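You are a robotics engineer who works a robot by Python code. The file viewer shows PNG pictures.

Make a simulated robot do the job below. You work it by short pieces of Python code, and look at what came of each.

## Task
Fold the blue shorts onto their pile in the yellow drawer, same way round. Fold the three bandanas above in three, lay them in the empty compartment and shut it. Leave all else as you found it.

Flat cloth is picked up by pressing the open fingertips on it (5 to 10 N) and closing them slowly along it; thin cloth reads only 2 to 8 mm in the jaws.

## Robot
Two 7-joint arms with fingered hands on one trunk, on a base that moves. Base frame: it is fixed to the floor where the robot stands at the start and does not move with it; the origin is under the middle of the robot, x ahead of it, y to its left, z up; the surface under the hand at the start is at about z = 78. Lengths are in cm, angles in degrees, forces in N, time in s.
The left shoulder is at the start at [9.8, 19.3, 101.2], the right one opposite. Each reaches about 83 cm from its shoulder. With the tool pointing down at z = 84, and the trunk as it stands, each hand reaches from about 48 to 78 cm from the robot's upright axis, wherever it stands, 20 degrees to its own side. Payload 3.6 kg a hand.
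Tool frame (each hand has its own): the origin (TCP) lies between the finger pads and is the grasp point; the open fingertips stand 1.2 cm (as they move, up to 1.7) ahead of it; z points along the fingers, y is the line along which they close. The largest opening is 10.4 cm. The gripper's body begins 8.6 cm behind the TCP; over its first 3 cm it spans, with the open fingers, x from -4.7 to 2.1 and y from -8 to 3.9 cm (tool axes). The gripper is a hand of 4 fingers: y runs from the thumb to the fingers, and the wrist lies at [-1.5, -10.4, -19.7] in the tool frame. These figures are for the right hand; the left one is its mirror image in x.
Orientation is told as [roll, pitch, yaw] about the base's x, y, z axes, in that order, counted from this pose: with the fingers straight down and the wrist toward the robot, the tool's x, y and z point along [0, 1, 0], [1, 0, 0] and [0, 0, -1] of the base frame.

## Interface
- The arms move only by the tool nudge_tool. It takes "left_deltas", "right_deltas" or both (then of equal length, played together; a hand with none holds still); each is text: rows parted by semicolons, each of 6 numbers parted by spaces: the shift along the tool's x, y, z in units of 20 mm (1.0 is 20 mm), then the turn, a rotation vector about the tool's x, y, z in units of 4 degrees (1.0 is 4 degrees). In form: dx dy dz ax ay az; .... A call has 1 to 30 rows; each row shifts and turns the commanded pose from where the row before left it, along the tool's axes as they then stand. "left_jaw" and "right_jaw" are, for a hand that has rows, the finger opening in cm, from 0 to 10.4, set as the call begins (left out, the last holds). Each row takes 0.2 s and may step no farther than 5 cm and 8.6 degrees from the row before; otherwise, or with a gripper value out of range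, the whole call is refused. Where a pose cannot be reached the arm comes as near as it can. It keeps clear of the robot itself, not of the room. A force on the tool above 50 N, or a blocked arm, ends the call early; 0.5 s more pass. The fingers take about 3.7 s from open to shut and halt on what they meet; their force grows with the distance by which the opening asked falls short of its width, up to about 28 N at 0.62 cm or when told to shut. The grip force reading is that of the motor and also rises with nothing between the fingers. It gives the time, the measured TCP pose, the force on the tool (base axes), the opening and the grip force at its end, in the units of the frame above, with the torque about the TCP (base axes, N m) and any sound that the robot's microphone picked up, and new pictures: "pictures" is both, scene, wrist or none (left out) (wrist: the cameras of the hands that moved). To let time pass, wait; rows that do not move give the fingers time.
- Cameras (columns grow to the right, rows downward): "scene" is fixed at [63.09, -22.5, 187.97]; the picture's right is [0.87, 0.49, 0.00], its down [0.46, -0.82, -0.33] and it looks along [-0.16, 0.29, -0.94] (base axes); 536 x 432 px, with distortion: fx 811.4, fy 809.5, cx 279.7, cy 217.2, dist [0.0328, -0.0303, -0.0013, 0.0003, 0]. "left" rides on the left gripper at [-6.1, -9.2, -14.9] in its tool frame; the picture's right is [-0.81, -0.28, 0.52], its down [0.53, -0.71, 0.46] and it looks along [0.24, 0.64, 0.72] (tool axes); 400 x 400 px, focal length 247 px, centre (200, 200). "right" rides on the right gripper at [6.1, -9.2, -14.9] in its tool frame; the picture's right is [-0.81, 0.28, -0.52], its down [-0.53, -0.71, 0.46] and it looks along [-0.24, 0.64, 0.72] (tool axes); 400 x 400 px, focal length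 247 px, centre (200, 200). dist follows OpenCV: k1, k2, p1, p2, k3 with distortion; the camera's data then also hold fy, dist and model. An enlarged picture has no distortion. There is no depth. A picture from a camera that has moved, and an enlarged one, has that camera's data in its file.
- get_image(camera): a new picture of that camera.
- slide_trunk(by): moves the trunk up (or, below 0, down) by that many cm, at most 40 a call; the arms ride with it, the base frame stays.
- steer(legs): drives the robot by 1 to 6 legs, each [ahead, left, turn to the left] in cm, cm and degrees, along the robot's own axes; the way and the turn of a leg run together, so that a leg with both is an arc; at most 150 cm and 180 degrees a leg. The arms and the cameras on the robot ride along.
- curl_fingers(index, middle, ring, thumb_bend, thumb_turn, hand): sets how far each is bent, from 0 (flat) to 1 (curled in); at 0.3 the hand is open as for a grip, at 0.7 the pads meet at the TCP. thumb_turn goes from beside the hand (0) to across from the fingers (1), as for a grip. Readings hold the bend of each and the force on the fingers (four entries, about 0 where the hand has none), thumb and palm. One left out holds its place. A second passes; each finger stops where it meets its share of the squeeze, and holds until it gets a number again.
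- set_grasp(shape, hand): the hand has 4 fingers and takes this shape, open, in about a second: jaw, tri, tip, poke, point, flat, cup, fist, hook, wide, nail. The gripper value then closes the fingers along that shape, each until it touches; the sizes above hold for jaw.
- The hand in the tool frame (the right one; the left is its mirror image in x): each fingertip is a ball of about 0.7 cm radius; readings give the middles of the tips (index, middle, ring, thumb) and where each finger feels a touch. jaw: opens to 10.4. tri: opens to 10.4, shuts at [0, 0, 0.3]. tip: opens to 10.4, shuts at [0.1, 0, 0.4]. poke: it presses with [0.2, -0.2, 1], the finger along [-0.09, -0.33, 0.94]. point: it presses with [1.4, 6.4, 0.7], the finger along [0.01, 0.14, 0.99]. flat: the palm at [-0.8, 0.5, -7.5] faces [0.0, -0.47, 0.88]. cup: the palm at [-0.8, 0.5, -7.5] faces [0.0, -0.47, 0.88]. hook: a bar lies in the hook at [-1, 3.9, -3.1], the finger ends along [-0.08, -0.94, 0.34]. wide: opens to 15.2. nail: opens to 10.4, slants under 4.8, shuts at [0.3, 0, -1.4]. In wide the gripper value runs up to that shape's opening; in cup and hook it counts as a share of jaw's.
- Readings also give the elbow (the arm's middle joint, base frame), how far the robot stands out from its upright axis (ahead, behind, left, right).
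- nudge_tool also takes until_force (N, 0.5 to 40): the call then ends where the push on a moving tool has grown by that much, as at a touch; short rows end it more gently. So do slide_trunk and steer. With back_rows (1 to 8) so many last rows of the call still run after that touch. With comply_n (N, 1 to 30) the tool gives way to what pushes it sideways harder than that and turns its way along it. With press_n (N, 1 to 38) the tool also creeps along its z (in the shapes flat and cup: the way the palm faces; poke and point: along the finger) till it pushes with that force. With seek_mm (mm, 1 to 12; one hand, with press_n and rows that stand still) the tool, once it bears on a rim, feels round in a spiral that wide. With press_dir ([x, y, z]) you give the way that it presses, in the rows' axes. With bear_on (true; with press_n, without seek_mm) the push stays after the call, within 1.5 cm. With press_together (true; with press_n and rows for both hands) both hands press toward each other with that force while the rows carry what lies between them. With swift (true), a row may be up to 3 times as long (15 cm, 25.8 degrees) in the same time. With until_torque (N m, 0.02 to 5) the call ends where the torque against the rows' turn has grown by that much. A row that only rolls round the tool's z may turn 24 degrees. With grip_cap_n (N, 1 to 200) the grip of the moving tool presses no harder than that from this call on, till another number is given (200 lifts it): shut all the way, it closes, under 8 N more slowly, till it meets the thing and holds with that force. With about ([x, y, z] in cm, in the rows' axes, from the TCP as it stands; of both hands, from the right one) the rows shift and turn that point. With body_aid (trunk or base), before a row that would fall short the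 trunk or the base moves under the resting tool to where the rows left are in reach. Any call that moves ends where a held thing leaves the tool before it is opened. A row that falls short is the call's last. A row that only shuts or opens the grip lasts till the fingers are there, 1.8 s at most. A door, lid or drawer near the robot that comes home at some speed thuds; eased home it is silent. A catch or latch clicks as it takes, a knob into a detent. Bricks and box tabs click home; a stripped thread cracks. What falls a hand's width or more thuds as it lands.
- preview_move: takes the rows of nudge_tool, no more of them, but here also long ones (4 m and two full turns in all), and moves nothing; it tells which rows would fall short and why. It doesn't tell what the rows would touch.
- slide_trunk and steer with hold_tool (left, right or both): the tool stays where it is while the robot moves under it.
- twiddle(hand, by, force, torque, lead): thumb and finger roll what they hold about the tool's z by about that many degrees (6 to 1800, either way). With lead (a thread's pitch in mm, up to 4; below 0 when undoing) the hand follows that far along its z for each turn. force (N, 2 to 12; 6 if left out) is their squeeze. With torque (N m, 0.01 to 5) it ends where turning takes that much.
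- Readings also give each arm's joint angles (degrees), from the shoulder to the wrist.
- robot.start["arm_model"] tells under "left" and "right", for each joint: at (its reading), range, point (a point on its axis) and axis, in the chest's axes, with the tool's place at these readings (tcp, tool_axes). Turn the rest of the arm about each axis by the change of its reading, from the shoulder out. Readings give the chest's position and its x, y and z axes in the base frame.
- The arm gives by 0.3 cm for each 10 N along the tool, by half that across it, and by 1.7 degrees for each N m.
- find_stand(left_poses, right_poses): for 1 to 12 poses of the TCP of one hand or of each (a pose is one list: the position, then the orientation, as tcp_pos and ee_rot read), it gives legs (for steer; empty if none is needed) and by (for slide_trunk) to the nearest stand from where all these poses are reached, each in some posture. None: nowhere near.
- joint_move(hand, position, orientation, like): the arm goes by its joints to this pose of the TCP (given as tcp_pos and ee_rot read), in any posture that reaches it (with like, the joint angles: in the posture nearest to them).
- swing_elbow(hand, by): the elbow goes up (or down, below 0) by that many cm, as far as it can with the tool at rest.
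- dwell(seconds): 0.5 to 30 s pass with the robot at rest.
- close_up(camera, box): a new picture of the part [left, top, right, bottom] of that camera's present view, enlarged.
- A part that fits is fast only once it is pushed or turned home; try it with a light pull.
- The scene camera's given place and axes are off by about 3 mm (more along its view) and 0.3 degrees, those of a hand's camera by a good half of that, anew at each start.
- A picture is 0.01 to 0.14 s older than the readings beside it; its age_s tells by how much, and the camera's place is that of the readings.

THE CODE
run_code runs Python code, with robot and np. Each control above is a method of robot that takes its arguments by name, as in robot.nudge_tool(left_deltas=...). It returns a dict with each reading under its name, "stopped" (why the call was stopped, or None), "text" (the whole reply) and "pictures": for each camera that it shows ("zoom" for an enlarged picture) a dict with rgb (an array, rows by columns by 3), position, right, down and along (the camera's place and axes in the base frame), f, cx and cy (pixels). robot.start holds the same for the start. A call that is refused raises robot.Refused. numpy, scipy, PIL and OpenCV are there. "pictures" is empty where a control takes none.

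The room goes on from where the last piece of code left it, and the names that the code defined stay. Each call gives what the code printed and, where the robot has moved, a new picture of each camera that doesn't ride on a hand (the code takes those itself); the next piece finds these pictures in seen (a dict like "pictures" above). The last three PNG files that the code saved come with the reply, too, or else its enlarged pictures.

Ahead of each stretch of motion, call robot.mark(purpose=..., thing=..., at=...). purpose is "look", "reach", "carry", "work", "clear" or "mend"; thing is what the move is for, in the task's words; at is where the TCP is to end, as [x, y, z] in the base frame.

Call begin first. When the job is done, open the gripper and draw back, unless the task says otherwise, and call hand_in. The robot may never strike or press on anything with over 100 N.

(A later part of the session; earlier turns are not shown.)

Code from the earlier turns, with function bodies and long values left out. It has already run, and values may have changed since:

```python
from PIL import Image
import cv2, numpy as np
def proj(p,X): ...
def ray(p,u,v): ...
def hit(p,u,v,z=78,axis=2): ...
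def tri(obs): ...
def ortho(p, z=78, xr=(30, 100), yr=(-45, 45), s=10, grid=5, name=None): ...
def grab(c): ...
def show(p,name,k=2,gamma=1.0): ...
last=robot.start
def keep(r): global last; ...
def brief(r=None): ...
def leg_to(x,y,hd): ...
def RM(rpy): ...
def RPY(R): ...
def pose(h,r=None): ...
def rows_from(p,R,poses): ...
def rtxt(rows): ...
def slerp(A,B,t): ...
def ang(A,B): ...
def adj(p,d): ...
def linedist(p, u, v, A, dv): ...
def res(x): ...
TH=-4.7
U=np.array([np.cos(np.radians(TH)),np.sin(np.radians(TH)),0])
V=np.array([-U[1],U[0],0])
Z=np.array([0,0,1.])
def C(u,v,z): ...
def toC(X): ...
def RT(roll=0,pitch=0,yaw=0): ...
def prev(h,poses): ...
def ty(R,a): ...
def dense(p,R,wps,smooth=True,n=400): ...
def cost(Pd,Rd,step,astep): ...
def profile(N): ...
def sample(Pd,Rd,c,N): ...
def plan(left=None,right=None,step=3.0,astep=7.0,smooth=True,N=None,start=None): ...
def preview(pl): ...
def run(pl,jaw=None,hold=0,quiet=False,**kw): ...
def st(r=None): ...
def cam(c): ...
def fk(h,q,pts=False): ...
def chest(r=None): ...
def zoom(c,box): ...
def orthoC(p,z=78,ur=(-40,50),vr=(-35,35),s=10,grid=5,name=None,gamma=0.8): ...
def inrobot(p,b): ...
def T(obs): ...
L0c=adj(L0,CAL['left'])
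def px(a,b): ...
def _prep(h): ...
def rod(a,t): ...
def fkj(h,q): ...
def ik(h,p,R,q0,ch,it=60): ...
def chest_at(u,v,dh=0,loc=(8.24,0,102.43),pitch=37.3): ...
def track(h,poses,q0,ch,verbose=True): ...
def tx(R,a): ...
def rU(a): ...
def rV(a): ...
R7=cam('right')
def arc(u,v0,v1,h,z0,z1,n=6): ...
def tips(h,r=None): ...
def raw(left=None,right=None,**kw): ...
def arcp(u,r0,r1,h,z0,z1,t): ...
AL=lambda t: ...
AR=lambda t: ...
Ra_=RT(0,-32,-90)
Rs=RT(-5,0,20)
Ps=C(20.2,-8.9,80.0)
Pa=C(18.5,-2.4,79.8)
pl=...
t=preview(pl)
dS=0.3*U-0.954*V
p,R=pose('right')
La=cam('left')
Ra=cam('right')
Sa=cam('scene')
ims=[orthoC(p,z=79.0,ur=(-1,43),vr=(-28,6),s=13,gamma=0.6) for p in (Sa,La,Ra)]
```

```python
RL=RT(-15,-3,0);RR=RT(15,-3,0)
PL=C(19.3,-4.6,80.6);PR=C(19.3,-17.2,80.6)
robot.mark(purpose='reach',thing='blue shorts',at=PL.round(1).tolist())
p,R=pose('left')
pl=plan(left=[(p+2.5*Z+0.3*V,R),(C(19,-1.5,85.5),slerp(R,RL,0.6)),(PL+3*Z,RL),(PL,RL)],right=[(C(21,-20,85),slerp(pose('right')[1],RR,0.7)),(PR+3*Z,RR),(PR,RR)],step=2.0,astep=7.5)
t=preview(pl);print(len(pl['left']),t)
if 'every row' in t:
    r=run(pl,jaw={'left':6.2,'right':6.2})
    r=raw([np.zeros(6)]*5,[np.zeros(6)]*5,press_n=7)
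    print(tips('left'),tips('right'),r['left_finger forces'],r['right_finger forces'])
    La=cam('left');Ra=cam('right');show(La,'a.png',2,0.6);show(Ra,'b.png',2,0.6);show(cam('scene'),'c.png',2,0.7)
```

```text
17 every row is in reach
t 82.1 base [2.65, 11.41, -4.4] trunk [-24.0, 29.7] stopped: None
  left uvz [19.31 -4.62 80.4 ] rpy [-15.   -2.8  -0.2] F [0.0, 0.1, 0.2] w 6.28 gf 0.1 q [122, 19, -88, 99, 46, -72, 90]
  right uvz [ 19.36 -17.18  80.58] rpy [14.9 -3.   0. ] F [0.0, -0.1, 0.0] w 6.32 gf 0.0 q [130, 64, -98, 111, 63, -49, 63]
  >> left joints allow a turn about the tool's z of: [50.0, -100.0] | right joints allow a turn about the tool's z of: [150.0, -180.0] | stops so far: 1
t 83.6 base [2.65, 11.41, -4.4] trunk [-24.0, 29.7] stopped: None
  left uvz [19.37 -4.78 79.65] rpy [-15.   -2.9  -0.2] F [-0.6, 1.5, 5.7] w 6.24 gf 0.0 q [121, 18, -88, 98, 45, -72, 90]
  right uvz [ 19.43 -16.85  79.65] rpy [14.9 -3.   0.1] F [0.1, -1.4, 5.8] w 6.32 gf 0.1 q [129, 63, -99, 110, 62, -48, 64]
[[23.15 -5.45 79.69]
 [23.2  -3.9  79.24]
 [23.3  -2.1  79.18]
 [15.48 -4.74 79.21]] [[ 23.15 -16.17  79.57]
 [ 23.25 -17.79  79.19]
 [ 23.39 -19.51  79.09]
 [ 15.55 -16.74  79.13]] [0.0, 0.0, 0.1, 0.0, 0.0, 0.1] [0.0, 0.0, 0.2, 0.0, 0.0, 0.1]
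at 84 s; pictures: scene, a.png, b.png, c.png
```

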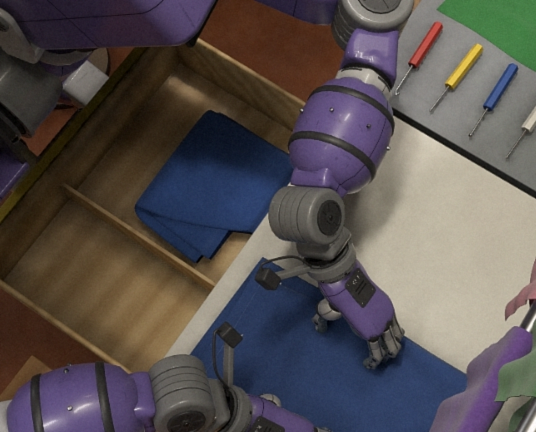

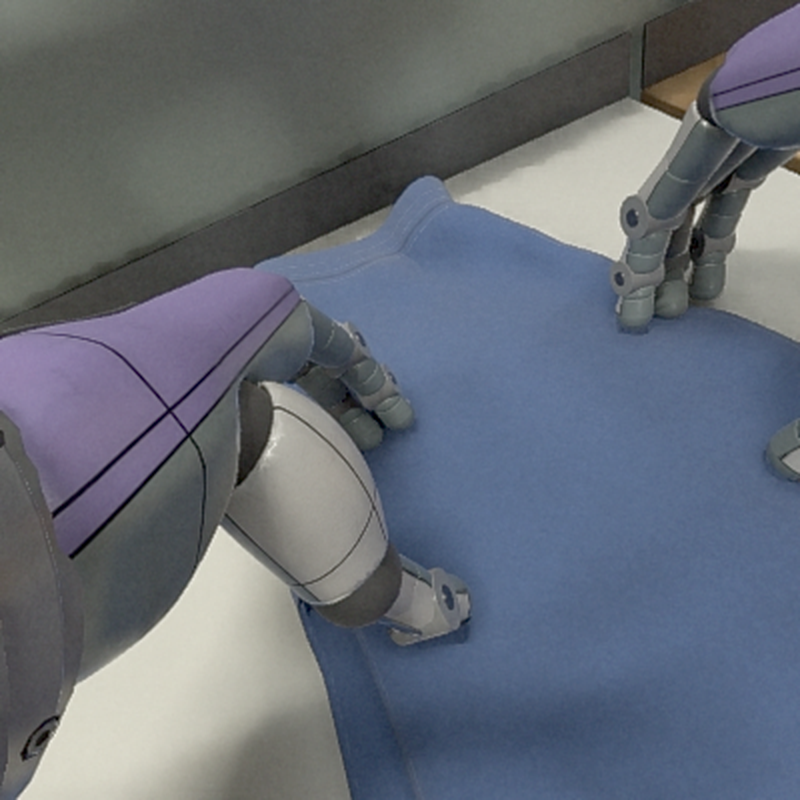

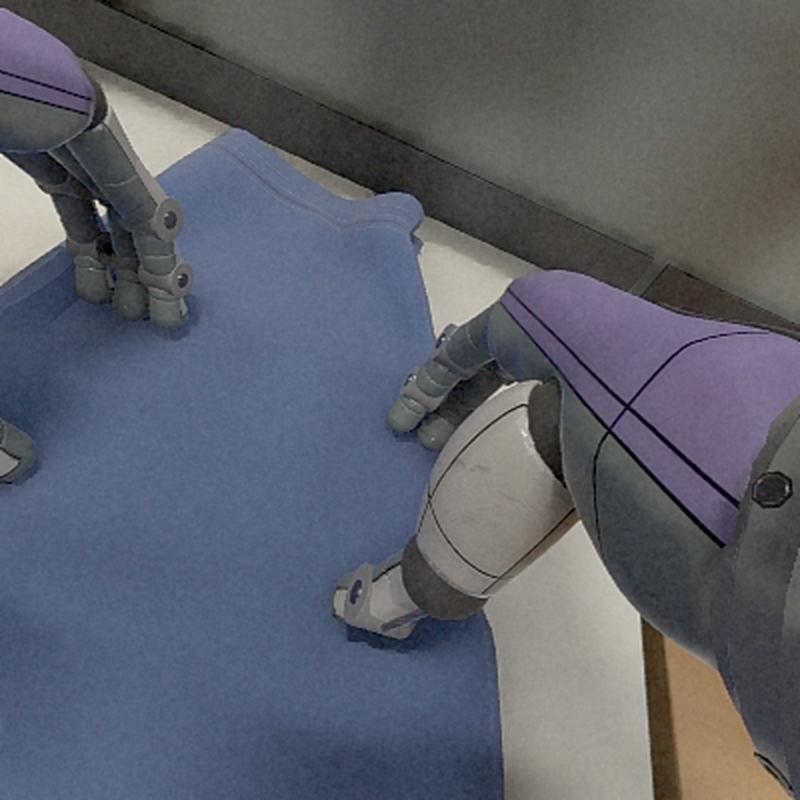

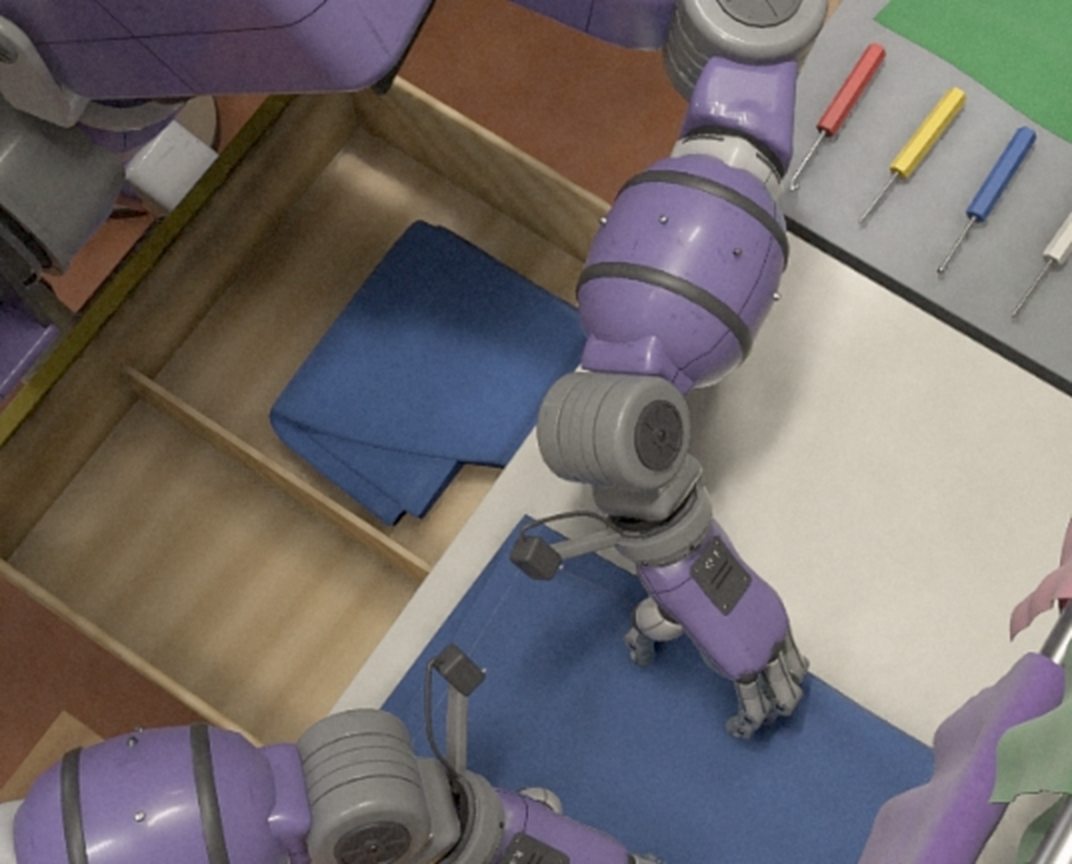

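```python
robot.mark(purpose='work',thing='blue shorts',at=pose('left')[0].round(1).tolist())
r=raw([np.zeros(6)]*13,[np.zeros(6)]*13,left_jaw=0,right_jaw=0,press_n=7)
print(tips('left'),tips('right'),r['left_finger forces'],r['right_finger forces'])
La=cam('left');Ra=cam('right');show(La,'a.png',2,0.6);show(Ra,'b.png',2,0.6);show(cam('scene'),'c.png',2,0.7)
```

```text
t 89.5 base [2.65, 11.41, -4.4] trunk [-24.0, 29.7] stopped: None
  left uvz [19.34 -4.96 79.72] rpy [-15.2  -3.2  -0.4] F [-0.9, -0.9, 7.9] w 0.0 gf 28.3 q [120, 18, -88, 98, 45, -71, 90]
  right uvz [ 19.42 -16.78  79.64] rpy [14.9 -3.3  0.1] F [-0.2, -0.4, 6.9] w 0.0 gf 28.4 q [129, 63, -98, 110, 61, -48, 64]
[[19.64 -5.67 79.51]
 [19.64 -3.8  79.12]
 [19.08 -2.36 79.14]
 [17.98 -5.2  79.46]] [[ 19.72 -16.11  79.46]
 [ 19.93 -17.72  79.16]
 [ 19.51 -19.46  78.93]
 [ 17.95 -16.59  79.24]] [0.0, 0.1, 0.0, 0.0, 0.1, 0.1] [0.0, 0.0, 0.1, 0.1, 0.1, 0.0]
at 90 s; pictures: scene, a.png, b.png, c.png
```

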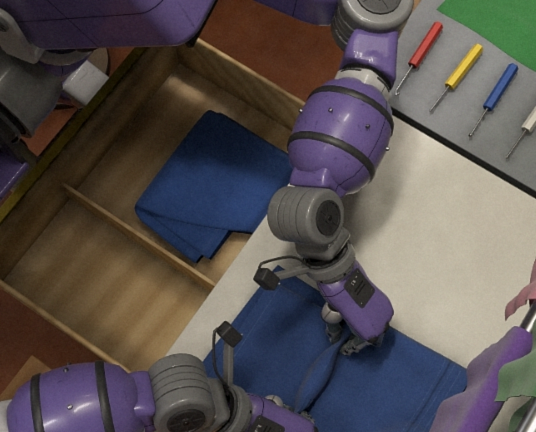

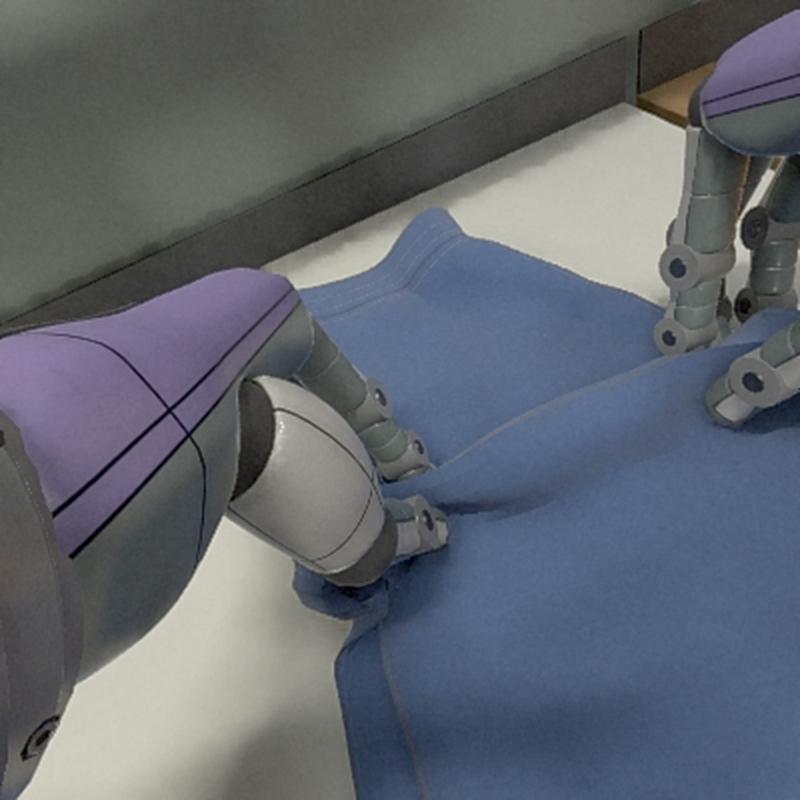

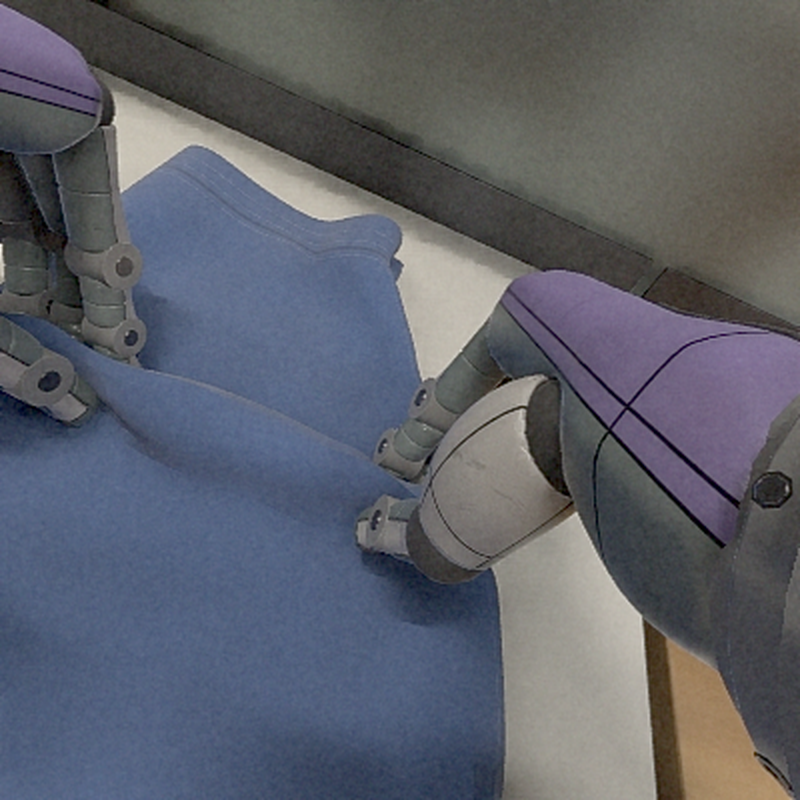

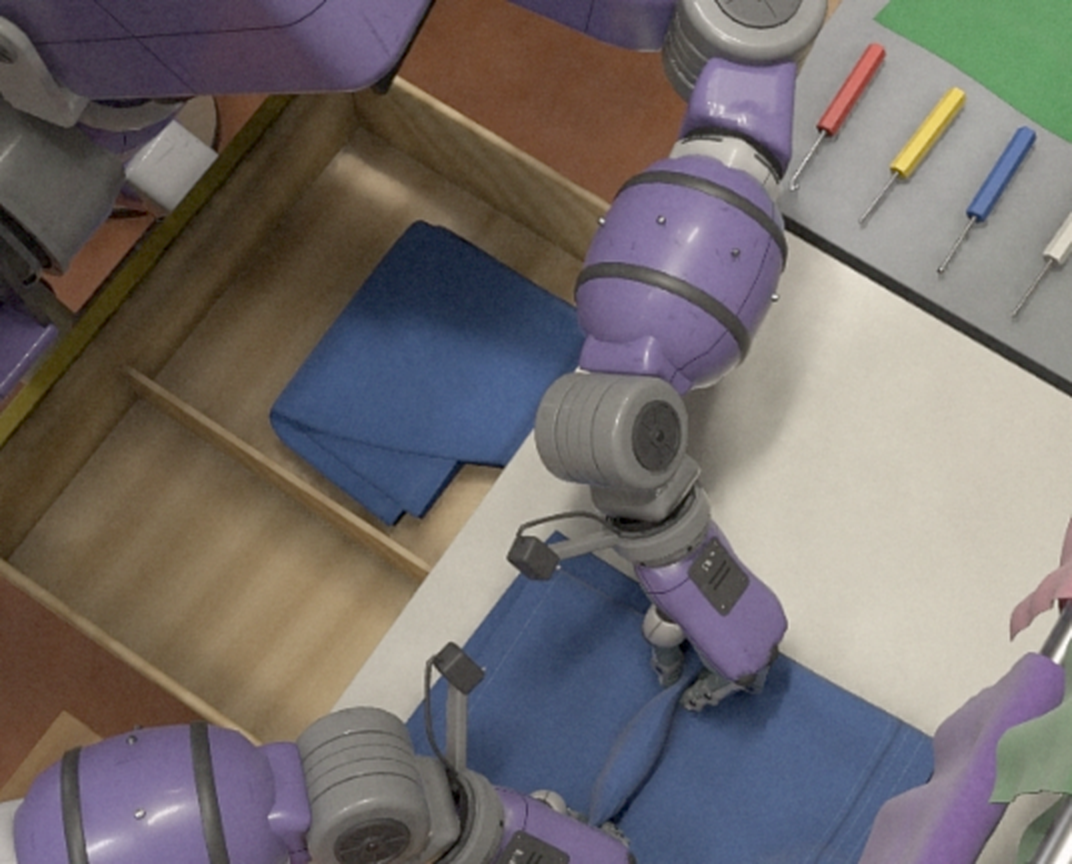

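```python
pL,RL=pose('left');pR,RR=pose('right')
robot.mark(purpose='carry',thing='blue shorts',at=C(-18,15,68).round(1).tolist())
pl=plan(left=[(pL+9*Z,RL)],right=[(pR+9*Z,RR)],step=1.6)
t=preview(pl);print(t)
r=run(pl)
La=cam('left');Ra=cam('right');show(La,'a.png',2,0.6);show(Ra,'b.png',2,0.6);show(cam('scene'),'c.png',2,0.7)
```

```text
every row is in reach
t 91.6 base [2.65, 11.41, -4.4] trunk [-24.0, 29.7] stopped: None
  left uvz [19.38 -4.9  88.28] rpy [-15.   -2.8  -0.3] F [-0.1, -0.3, -0.5] w 0.0 gf 28.0 q [128, 18, -82, 98, 55, -78, 86]
  right uvz [ 19.46 -16.87  88.28] rpy [14.9 -3.1 -0. ] F [0.2, 0.2, -0.2] w 0.0 gf 28.2 q [137, 63, -92, 110, 73, -58, 58]
  >> left joints allow a turn about the tool's z of: [130.0, -100.0] | right joints allow a turn about the tool's z of: [160.0, -140.0] | stops so far: 1
at 92 s; pictures: scene, a.png, b.png, c.png
```

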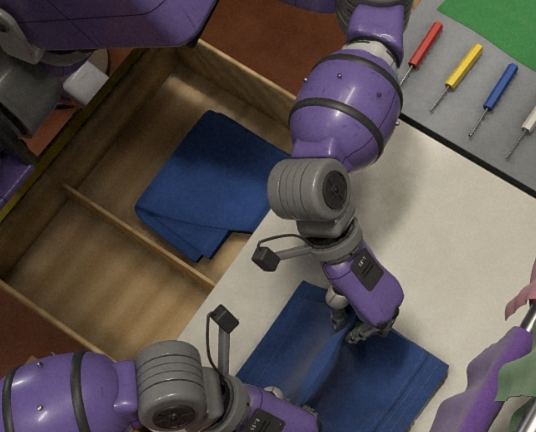

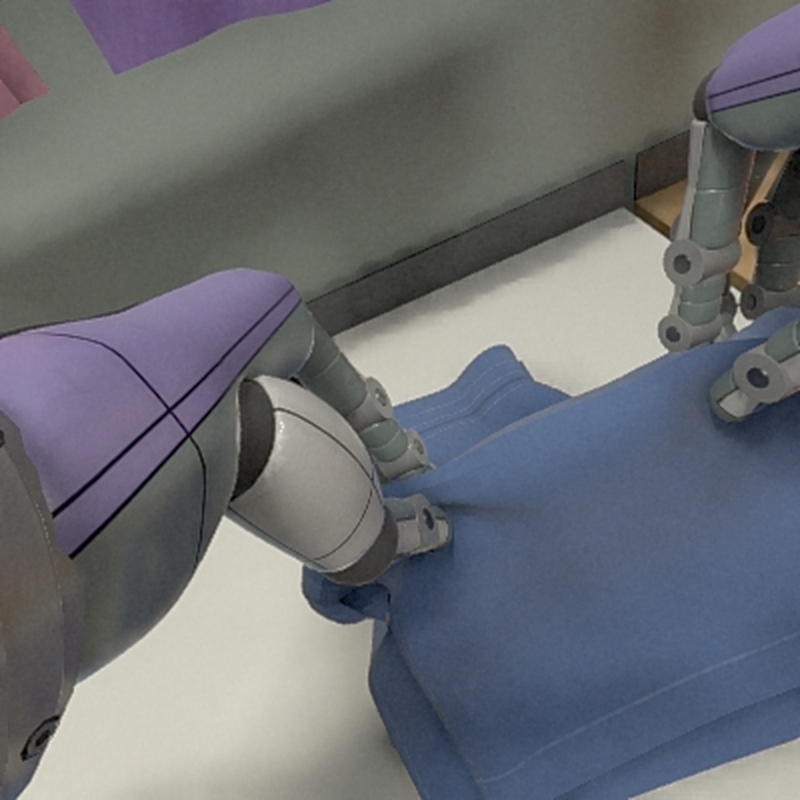

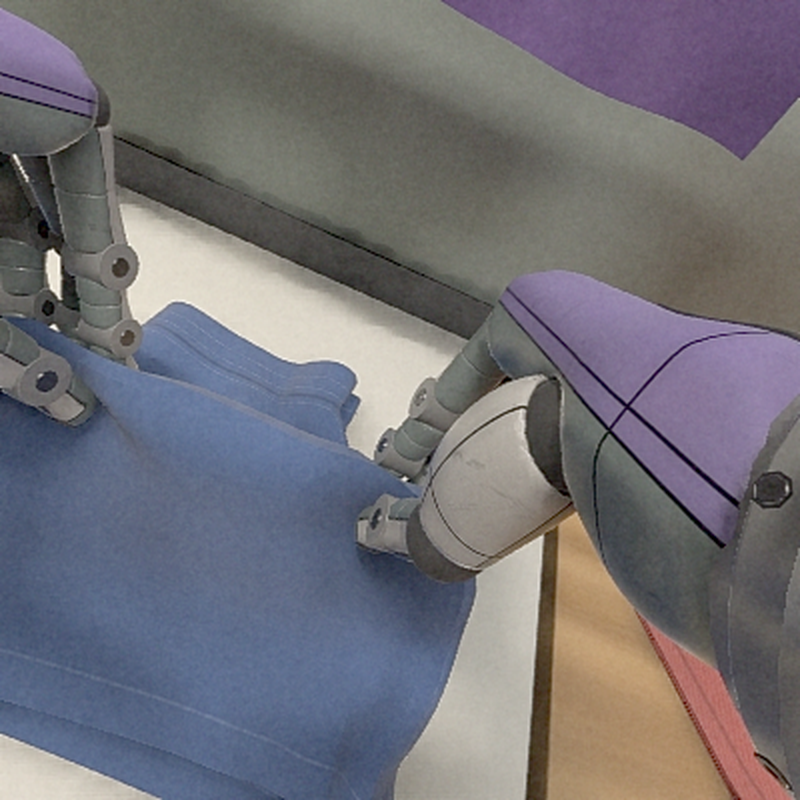

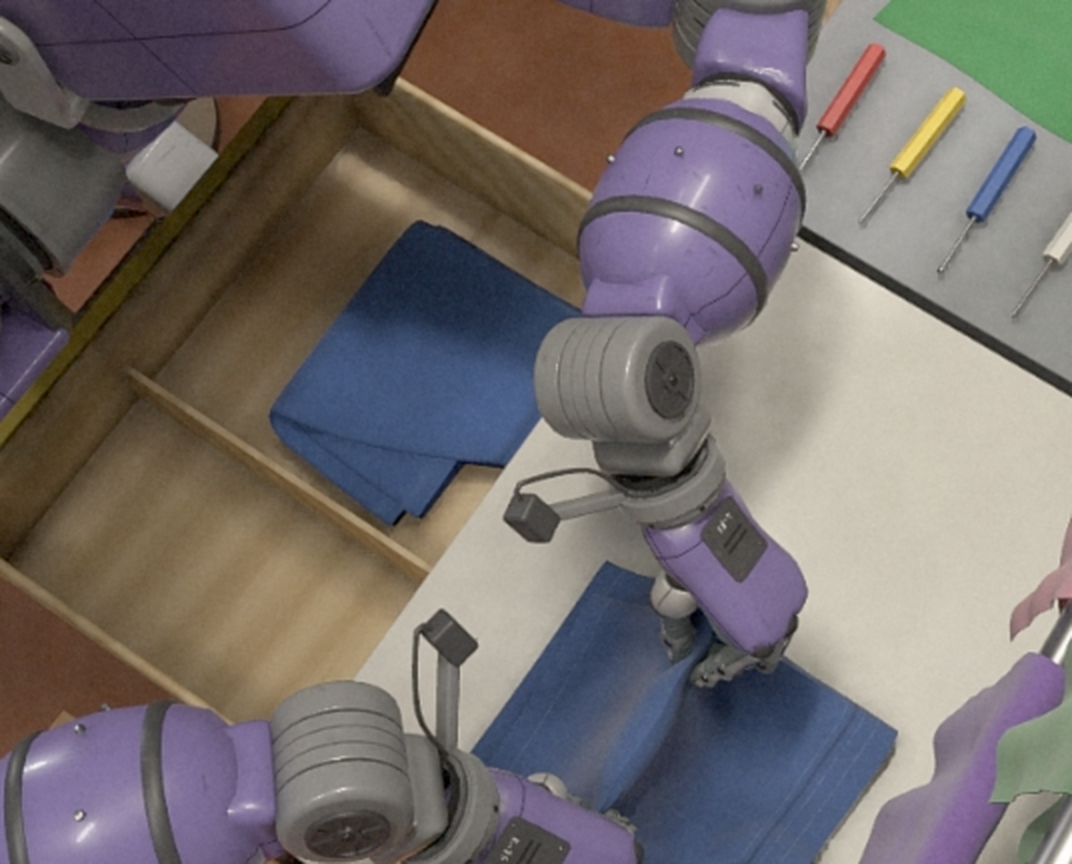

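```python
pL,RL=pose('left');pR,RR=pose('right')
pl=plan(left=[(pL+8*Z,RL),(pL+11*Z+3*V,RL),(pL+11*Z+12*V-1*U,RL)],right=[(pR+8*Z,RR),(pR+11*Z+3*V,RR),(pR+11*Z+12*V-1*U,RR)],step=2.0)
t=preview(pl);print(t)
if 'every row' in t:
    r=run(pl)
    b=C(-52,3,0)
    r=keep(robot.steer(legs=[leg_to(b[0],b[1],TH)]));st();print(toC(np.array(r['chest position'])).round(1))
    La=cam('left');Ra=cam('right');show(La,'a.png',2,0.6);show(Ra,'b.png',2,0.6);show(cam('scene'),'c.png',2,0.7)
```

```text
every row is in reach
t 95.0 base [2.65, 11.41, -4.4] trunk [-24.0, 29.7] stopped: None
  left uvz [18.39  7.02 99.32] rpy [-15.   -2.9  -0.3] F [0.0, -0.2, -0.8] w 0.0 gf 28.1 q [136, 35, -71, 104, 70, -84, 72]
  right uvz [18.44 -4.86 99.33] rpy [14.9 -3.1 -0. ] F [0.2, -0.4, -0.6] w 0.0 gf 27.9 q [149, 44, -88, 106, 79, -73, 71]
  >> left joints allow a turn about the tool's z of: [140.0, -120.0] | right joints allow a turn about the tool's z of: [130.0, -140.0] | stops so far: 1
t 96.6 base [-9.06, 12.52, -4.6] trunk [-24.0, 29.6] stopped: None
  left uvz [ 6.43  6.79 99.34] rpy [-15.   -2.9  -0.6] F [-0.2, -0.2, -0.9] w 0.0 gf 27.7 q [136, 35, -71, 104, 70, -84, 72]
  right uvz [ 6.41 -5.15 99.36] rpy [14.9 -3.1 -0.3] F [-0.1, -0.1, -0.4] w 0.0 gf 28.3 q [149, 44, -88, 106, 79, -73, 71]
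[-43.9   3.  102.5]
at 98 s; pictures: scene, a.png, b.png, c.png
```

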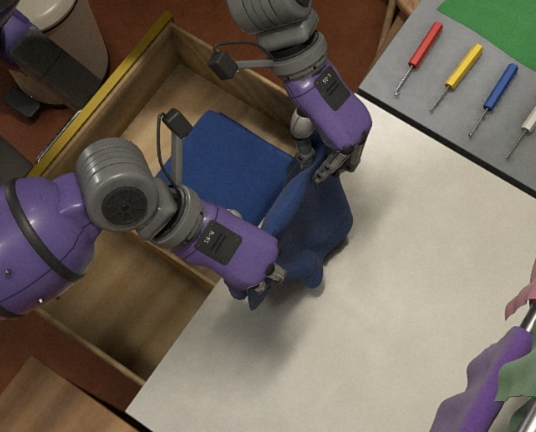

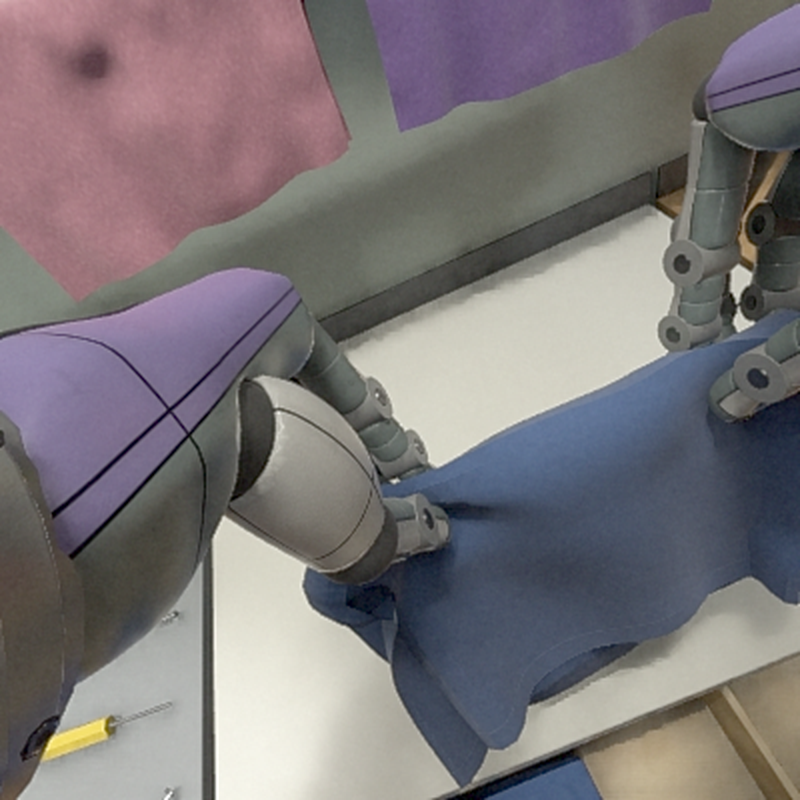

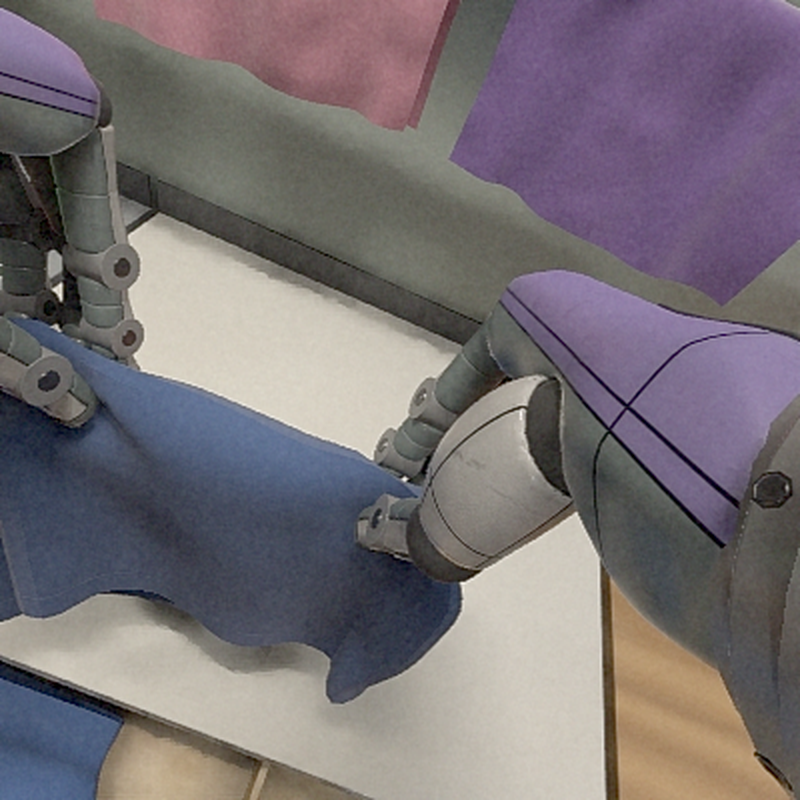

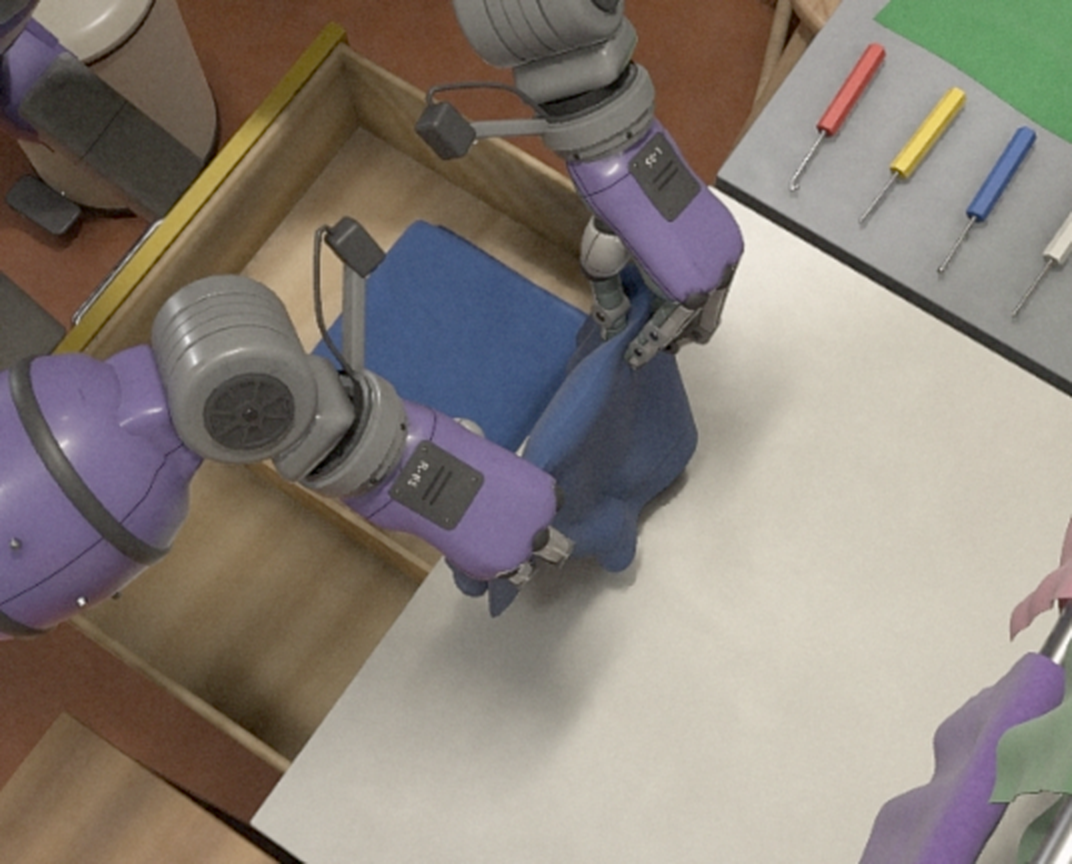

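```python
Sa=cam('scene')
print('top leg inner hem corner',T([(La,500/2,748/2),(Ra,25/2,613/2)]))
print('outer hem corner',T([(Ra,335/2,702/2),(Sa,462/2,592/2)]),T([(Ra,335/2,702/2),(Sa,497/2,613/2)]))
print('hem mid',T([(La,750/2,577/2),(Ra,300/2,643/2)]))
for z in (82,84,86): print(z,'lower leg corner',toC(hit(La,468/2,785/2,z)).round(1),'waist L',toC(hit(Sa,695/2,447/2,z)).round(1),'waist R',toC(hit(Sa,630/2,565/2,z)).round(1))
print('crest mid',T([(La,570/2,402/2),(Ra,250/2,402/2)]))
print('pink BL',T([(La,80/2,302/2),(L0c,205/2,106/2),(R7,524/2,237/2)]),'pink BR',T([(La,350/2,150/2),(Ra,405/2,131/2)]),'purple BL',T([(La,400/2,132/2),(Ra,449/2,159/2)]),'purple BR',T([(La,712/2,9/2),(Ra,722/2,303/2)]))
```

```text
top leg inner hem corner (array([ 0.4,  8. , 86.8]), [0.47, 0.47])
outer hem corner (array([ 3.2, -8.2, 80.6]), [0.15, 0.15]) (array([ 4.7, -8.1, 76.5]), [0.82, 0.82])
hem mid (array([ 1.7, -4. , 93. ]), [0.56, 0.56])
82 lower leg corner [-0.5 10.9 82. ] waist L [10.8  8.8 82. ] waist R [11.6 -0.7 82. ]
84 lower leg corner [-0.7 10.5 84. ] waist L [11.   8.1 84. ] waist R [11.9 -1.2 84. ]
86 lower leg corner [-0.9 10.1 86. ] waist L [11.2  7.5 86. ] waist R [12.1 -1.7 86. ]
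crest mid (array([  5.7,   0.6, 102. ]), [0.1, 0.1])
pink BL (array([32.7, 25. , 99.9]), [0.05, 0.04, 0.08]) pink BR (array([ 32.6,   2.4, 101.5]), [0.0, 0.0]) purple BL (array([ 31.9,  -1.2, 101.4]), [0.07, 0.07]) purple BR (array([ 29.8, -22.3, 101. ]), [0.01, 0.01])
at 102 s; pictures: none, as the robot has not moved
```

```python
r=keep(robot.slide_trunk(by=10,hold_tool='both'));st()
def two(u,z,pit,dv=0,lean=15):
    return (C(u,14.8+dv,z),rV(pit+3)@RT(-lean,-3,0)),(C(u,2.85+dv,z),rV(pit+3)@RT(lean,-3,0))
way=[two(3,97,-22,-2),two(-1,90,-40),two(-3,81.5,-40),two(-8,80,-37),two(-12,77.8,-32),two(-15.5,74.8,-27),two(-18,71,-22),two(-19.3,67.8,-18)]
print(preview({'left':[w[0] for w in way],'right':[w[1] for w in way]}))
_=track('left',[w[0] for w in way],last['left_joint angles'],chest());_=track('right',[w[1] for w in way],last['right_joint angles'],chest())
HP=np.array([[-4.7,-8,-8.6],[2.1,-8,-8.6],[-4.7,-8,-11.6],[2.1,-8,-11.6],[-4.7,3.9,-8.6],[2.1,3.9,-8.6],[6.1,-9.2,-14.9],[-1.5,-10.4,-19.7],[0,-6,-4]])
def hpts(h,p,R): return toC(p+(HP*([-1,1,1] if h=='left' else [1,1,1]))@R.T).round(1)
print(hpts('left',*way[-1][0]));print(hpts('right',*way[-1][1]))
```

```text
t 107.8 base [-9.1, 12.53, -4.6] trunk [-34.0, 19.6] stopped: None
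  left uvz [ 6.42  6.77 99.25] rpy [-15.   -2.8  -0.6] F [-0.1, -0.2, -0.9] w 0.0 gf 28.1 q [122, 37, -78, 106, 61, -75, 75]
  right uvz [ 6.42 -5.13 99.26] rpy [14.9 -3.  -0.3] F [0.3, -0.3, -0.4] w 0.0 gf 28.3 q [136, 45, -95, 108, 68, -63, 76]
every row is in reach
   left [ 3. 13. 97.] q [114, 55, -81, 130, 32, -68, 86] err 0.0 0.0 elb [-24.  46. 108.] wr [-14.  19. 110.]
   left [-1. 15. 90.] q [92, 63, -89, 139, -19, -65, 103] err 0.0 0.0 elb [-30.  49. 102.] wr [-21.  21.  98.]
   left [-3. 15. 82.] q [80, 60, -94, 131, -37, -64, 112] err 0.0 0.0 elb [-31.  48.  98.] wr [-23.  21.  89.]
   left [-8. 15. 80.] q [75, 62, -97, 137, -41, -69, 112] err 0.0 0.0 elb [-33.  48.  98.] wr [-28.  21.  89.]
   left [-12.  15.  78.] q [72, 63, -100, 140, -42, -71, 112] err 0.0 0.0 elb [-34.  49.  97.] wr [-31.  21.  88.]
   left [-16.  15.  75.] q [68, 62, -102, 140, -43, -72, 113] err 0.0 0.0 elb [-35.  49.  96.] wr [-33.  21.  87.]
   left [-18.  15.  71.] q [65, 61, -104, 136, -43, -71, 115] err 0.0 0.0 elb [-35.  48.  95.] wr [-35.  21.  84.]
   left [-19.  15.  68.] q [63, 59, -105, 132, -42, -69, 117] err 0.0 0.0 elb [-35.  48.  94.] wr [-35.  21.  82.]
   right [ 3.  1. 97.] q [130, 40, -99, 127, 31, -71, 103] err 0.0 0.0 elb [-19. -34. 114.] wr [-14.  -6. 110.]
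   right [-1.  3. 90.] q [113, 34, -111, 133, -12, -88, 115] err 0.0 0.0 elb [-17. -31. 105.] wr [-21.  -4.  98.]
   right [-3.  3. 82.] q [98, 33, -113, 126, -28, -87, 116] err 0.0 0.0 elb [-19. -31.  98.] wr [-23.  -4.  89.]
   right [-8.  3. 80.] q [88, 34, -110, 131, -32, -91, 111] err 0.0 0.0 elb [-22. -31.  95.] wr [-28.  -4.  89.]
   right [-12.   3.  78.] q [80, 35, -107, 134, -34, -92, 107] err 0.0 0.0 elb [-25. -32.  92.] wr [-31.  -4.  88.]
   right [-15.   3.  75.] q [72, 35, -106, 134, -36, -91, 105] err 0.0 0.0 elb [-27. -32.  89.] wr [-33.  -4.  87.]
   right [-18.   3.  71.] q [67, 35, -105, 130, -36, -89, 107] err 0.0 0.0 elb [-29. -32.  88.] wr [-35.  -4.  84.]
   right [-19.   3.  68.] q [65, 35, -106, 127, -34, -86, 110] err 0.0 0.0 elb [-30. -32.  87.] wr [-35.  -4.  82.]
[[-29.1  21.6  72.1]
 [-29.6  15.   73.7]
 [-30.   22.3  74.8]
 [-30.5  15.8  76.5]
 [-17.8  21.6  75.7]
 [-18.3  15.   77.4]
 [-33.   12.8  80.1]
 [-35.   21.3  82.3]
 [-26.2  15.8  69.6]]
[[-29.1  -3.9  72.1]
 [-29.6   2.7  73.7]
 [-30.   -4.7  74.8]
 [-30.5   1.9  76.5]
 [-17.8  -3.9  75.7]
 [-18.3   2.7  77.4]
 [-33.    4.9  80.1]
 [-35.   -3.7  82.3]
 [-26.2   1.8  69.6]]
at 108 s; pictures: scene
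```

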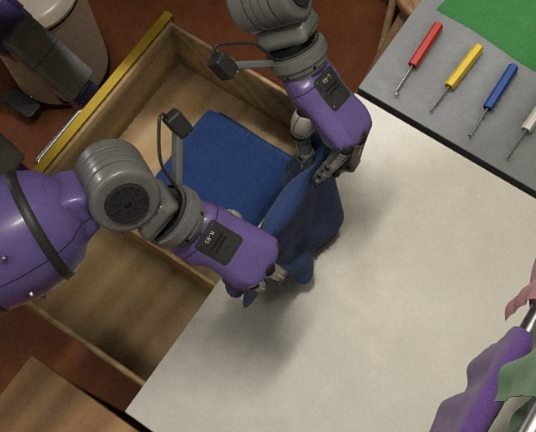

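```python
way=[two(4.5,97.5,-22,-2.5),two(1.5,93,-38,-0.2),two(-0.5,88.5,-42)]
pl=plan(left=[w[0] for w in way],right=[w[1] for w in way],step=1.8,astep=5)
t=preview(pl);print(len(pl['left']),t)
if 'every row' in t:
    r=run(pl)
    La=cam('left');Ra=cam('right');show(La,'a.png',2,0.6);show(Ra,'b.png',2,0.6);Sa=cam('scene');show(Sa,'c.png',2,0.7)
```

```text
13 every row is in reach
t 115.0 base [-9.1, 12.53, -4.6] trunk [-34.0, 19.6] stopped: None
  left uvz [-0.53 14.81 88.54] rpy [-15.1 -41.8  -0.1] F [0.1, 0.1, -0.4] w 0.0 gf 28.3 q [88, 62, -88, 136, -25, -63, 105]
  right uvz [-0.51  2.87 88.55] rpy [ 15.  -41.9  -0. ] F [1.1, -0.4, -0.3] w 0.0 gf 27.8 q [111, 33, -113, 130, -17, -88, 116]
  >> left joints allow a turn about the tool's z of: [310.0, -70.0] | right joints allow a turn about the tool's z of: [100.0, -270.0] | stops so far: 1
at 116 s; pictures: scene, a.png, b.png, c.png
```

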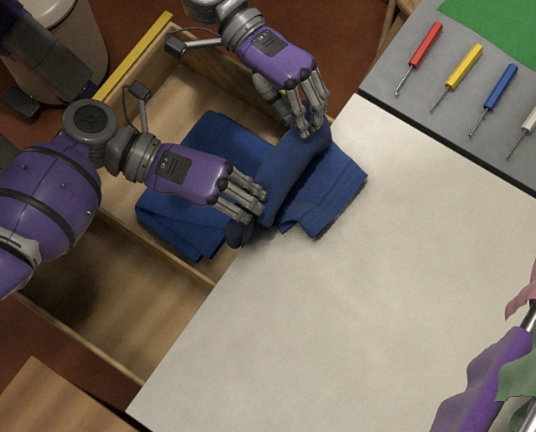

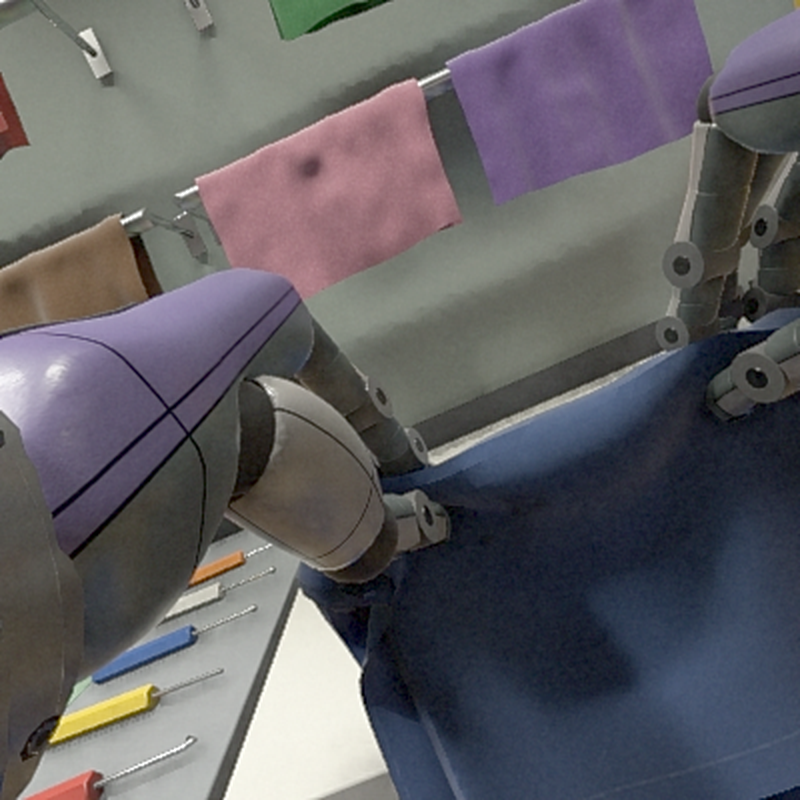

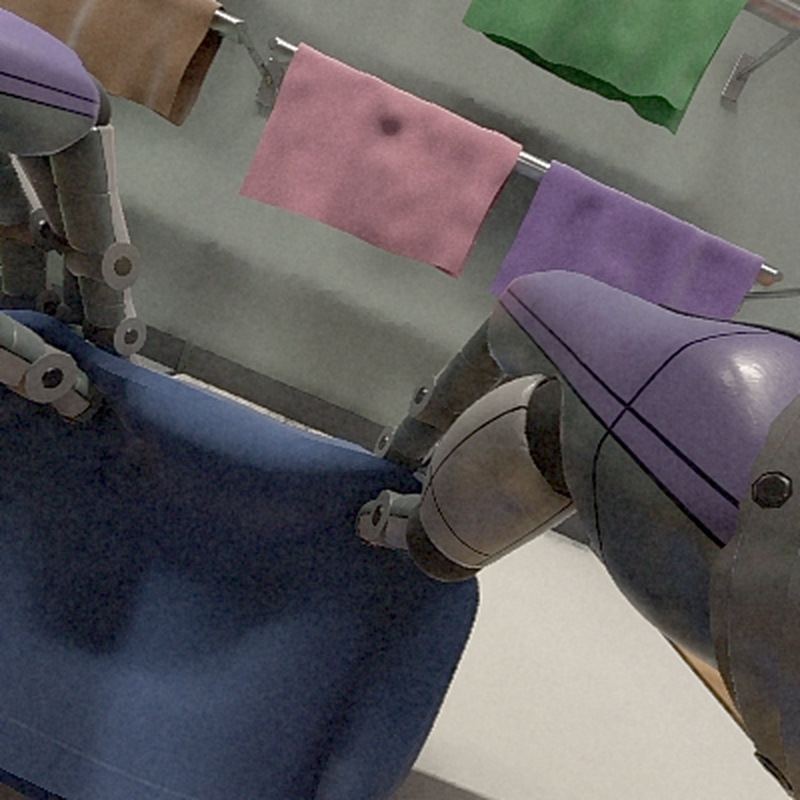

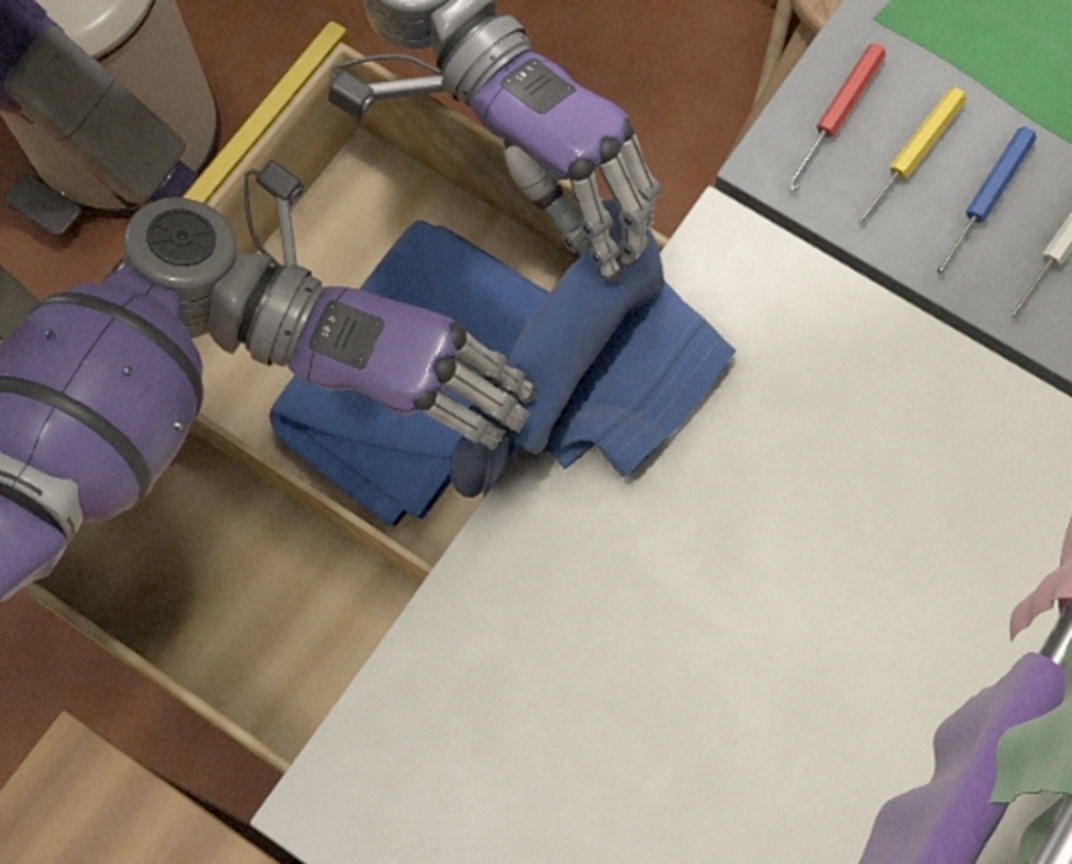

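```python
way=[two(-1.2,84,-42),two(-2.6,80.6,-42),two(-7,79,-40),two(-11,77,-35)]
pl=plan(left=[w[0] for w in way],right=[w[1] for w in way],step=1.5,astep=5)
t=preview(pl);print(len(pl['left']),t)
if 'every row' in t:
    r=run(pl)
    La=cam('left');Ra=cam('right');show(La,'a.png',2,0.5);show(Ra,'b.png',2,0.5);Sa=cam('scene');show(Sa,'c.png',2,0.7)
```

```text
14 every row is in reach
t 119.5 base [-9.1, 12.53, -4.6] trunk [-34.0, 19.6] stopped: None
  left uvz [-10.93  14.83  76.96] rpy [-14.7 -35.2   0.1] F [0.1, -0.2, -0.7] w 0.0 gf 28.4 q [69, 61, -98, 135, -47, -70, 114]
  right uvz [-10.99   2.82  77.  ] rpy [ 15.2 -35.3  -0.2] F [0.2, -0.1, -0.2] w 0.0 gf 28.2 q [90, 30, -120, 130, -34, -97, 118]
  >> left joints allow a turn about the tool's z of: [300.0, -120.0] | right joints allow a turn about the tool's z of: [110.0, -130.0] | stops so far: 1
at 120 s; pictures: scene, a.png, b.png, c.png
```

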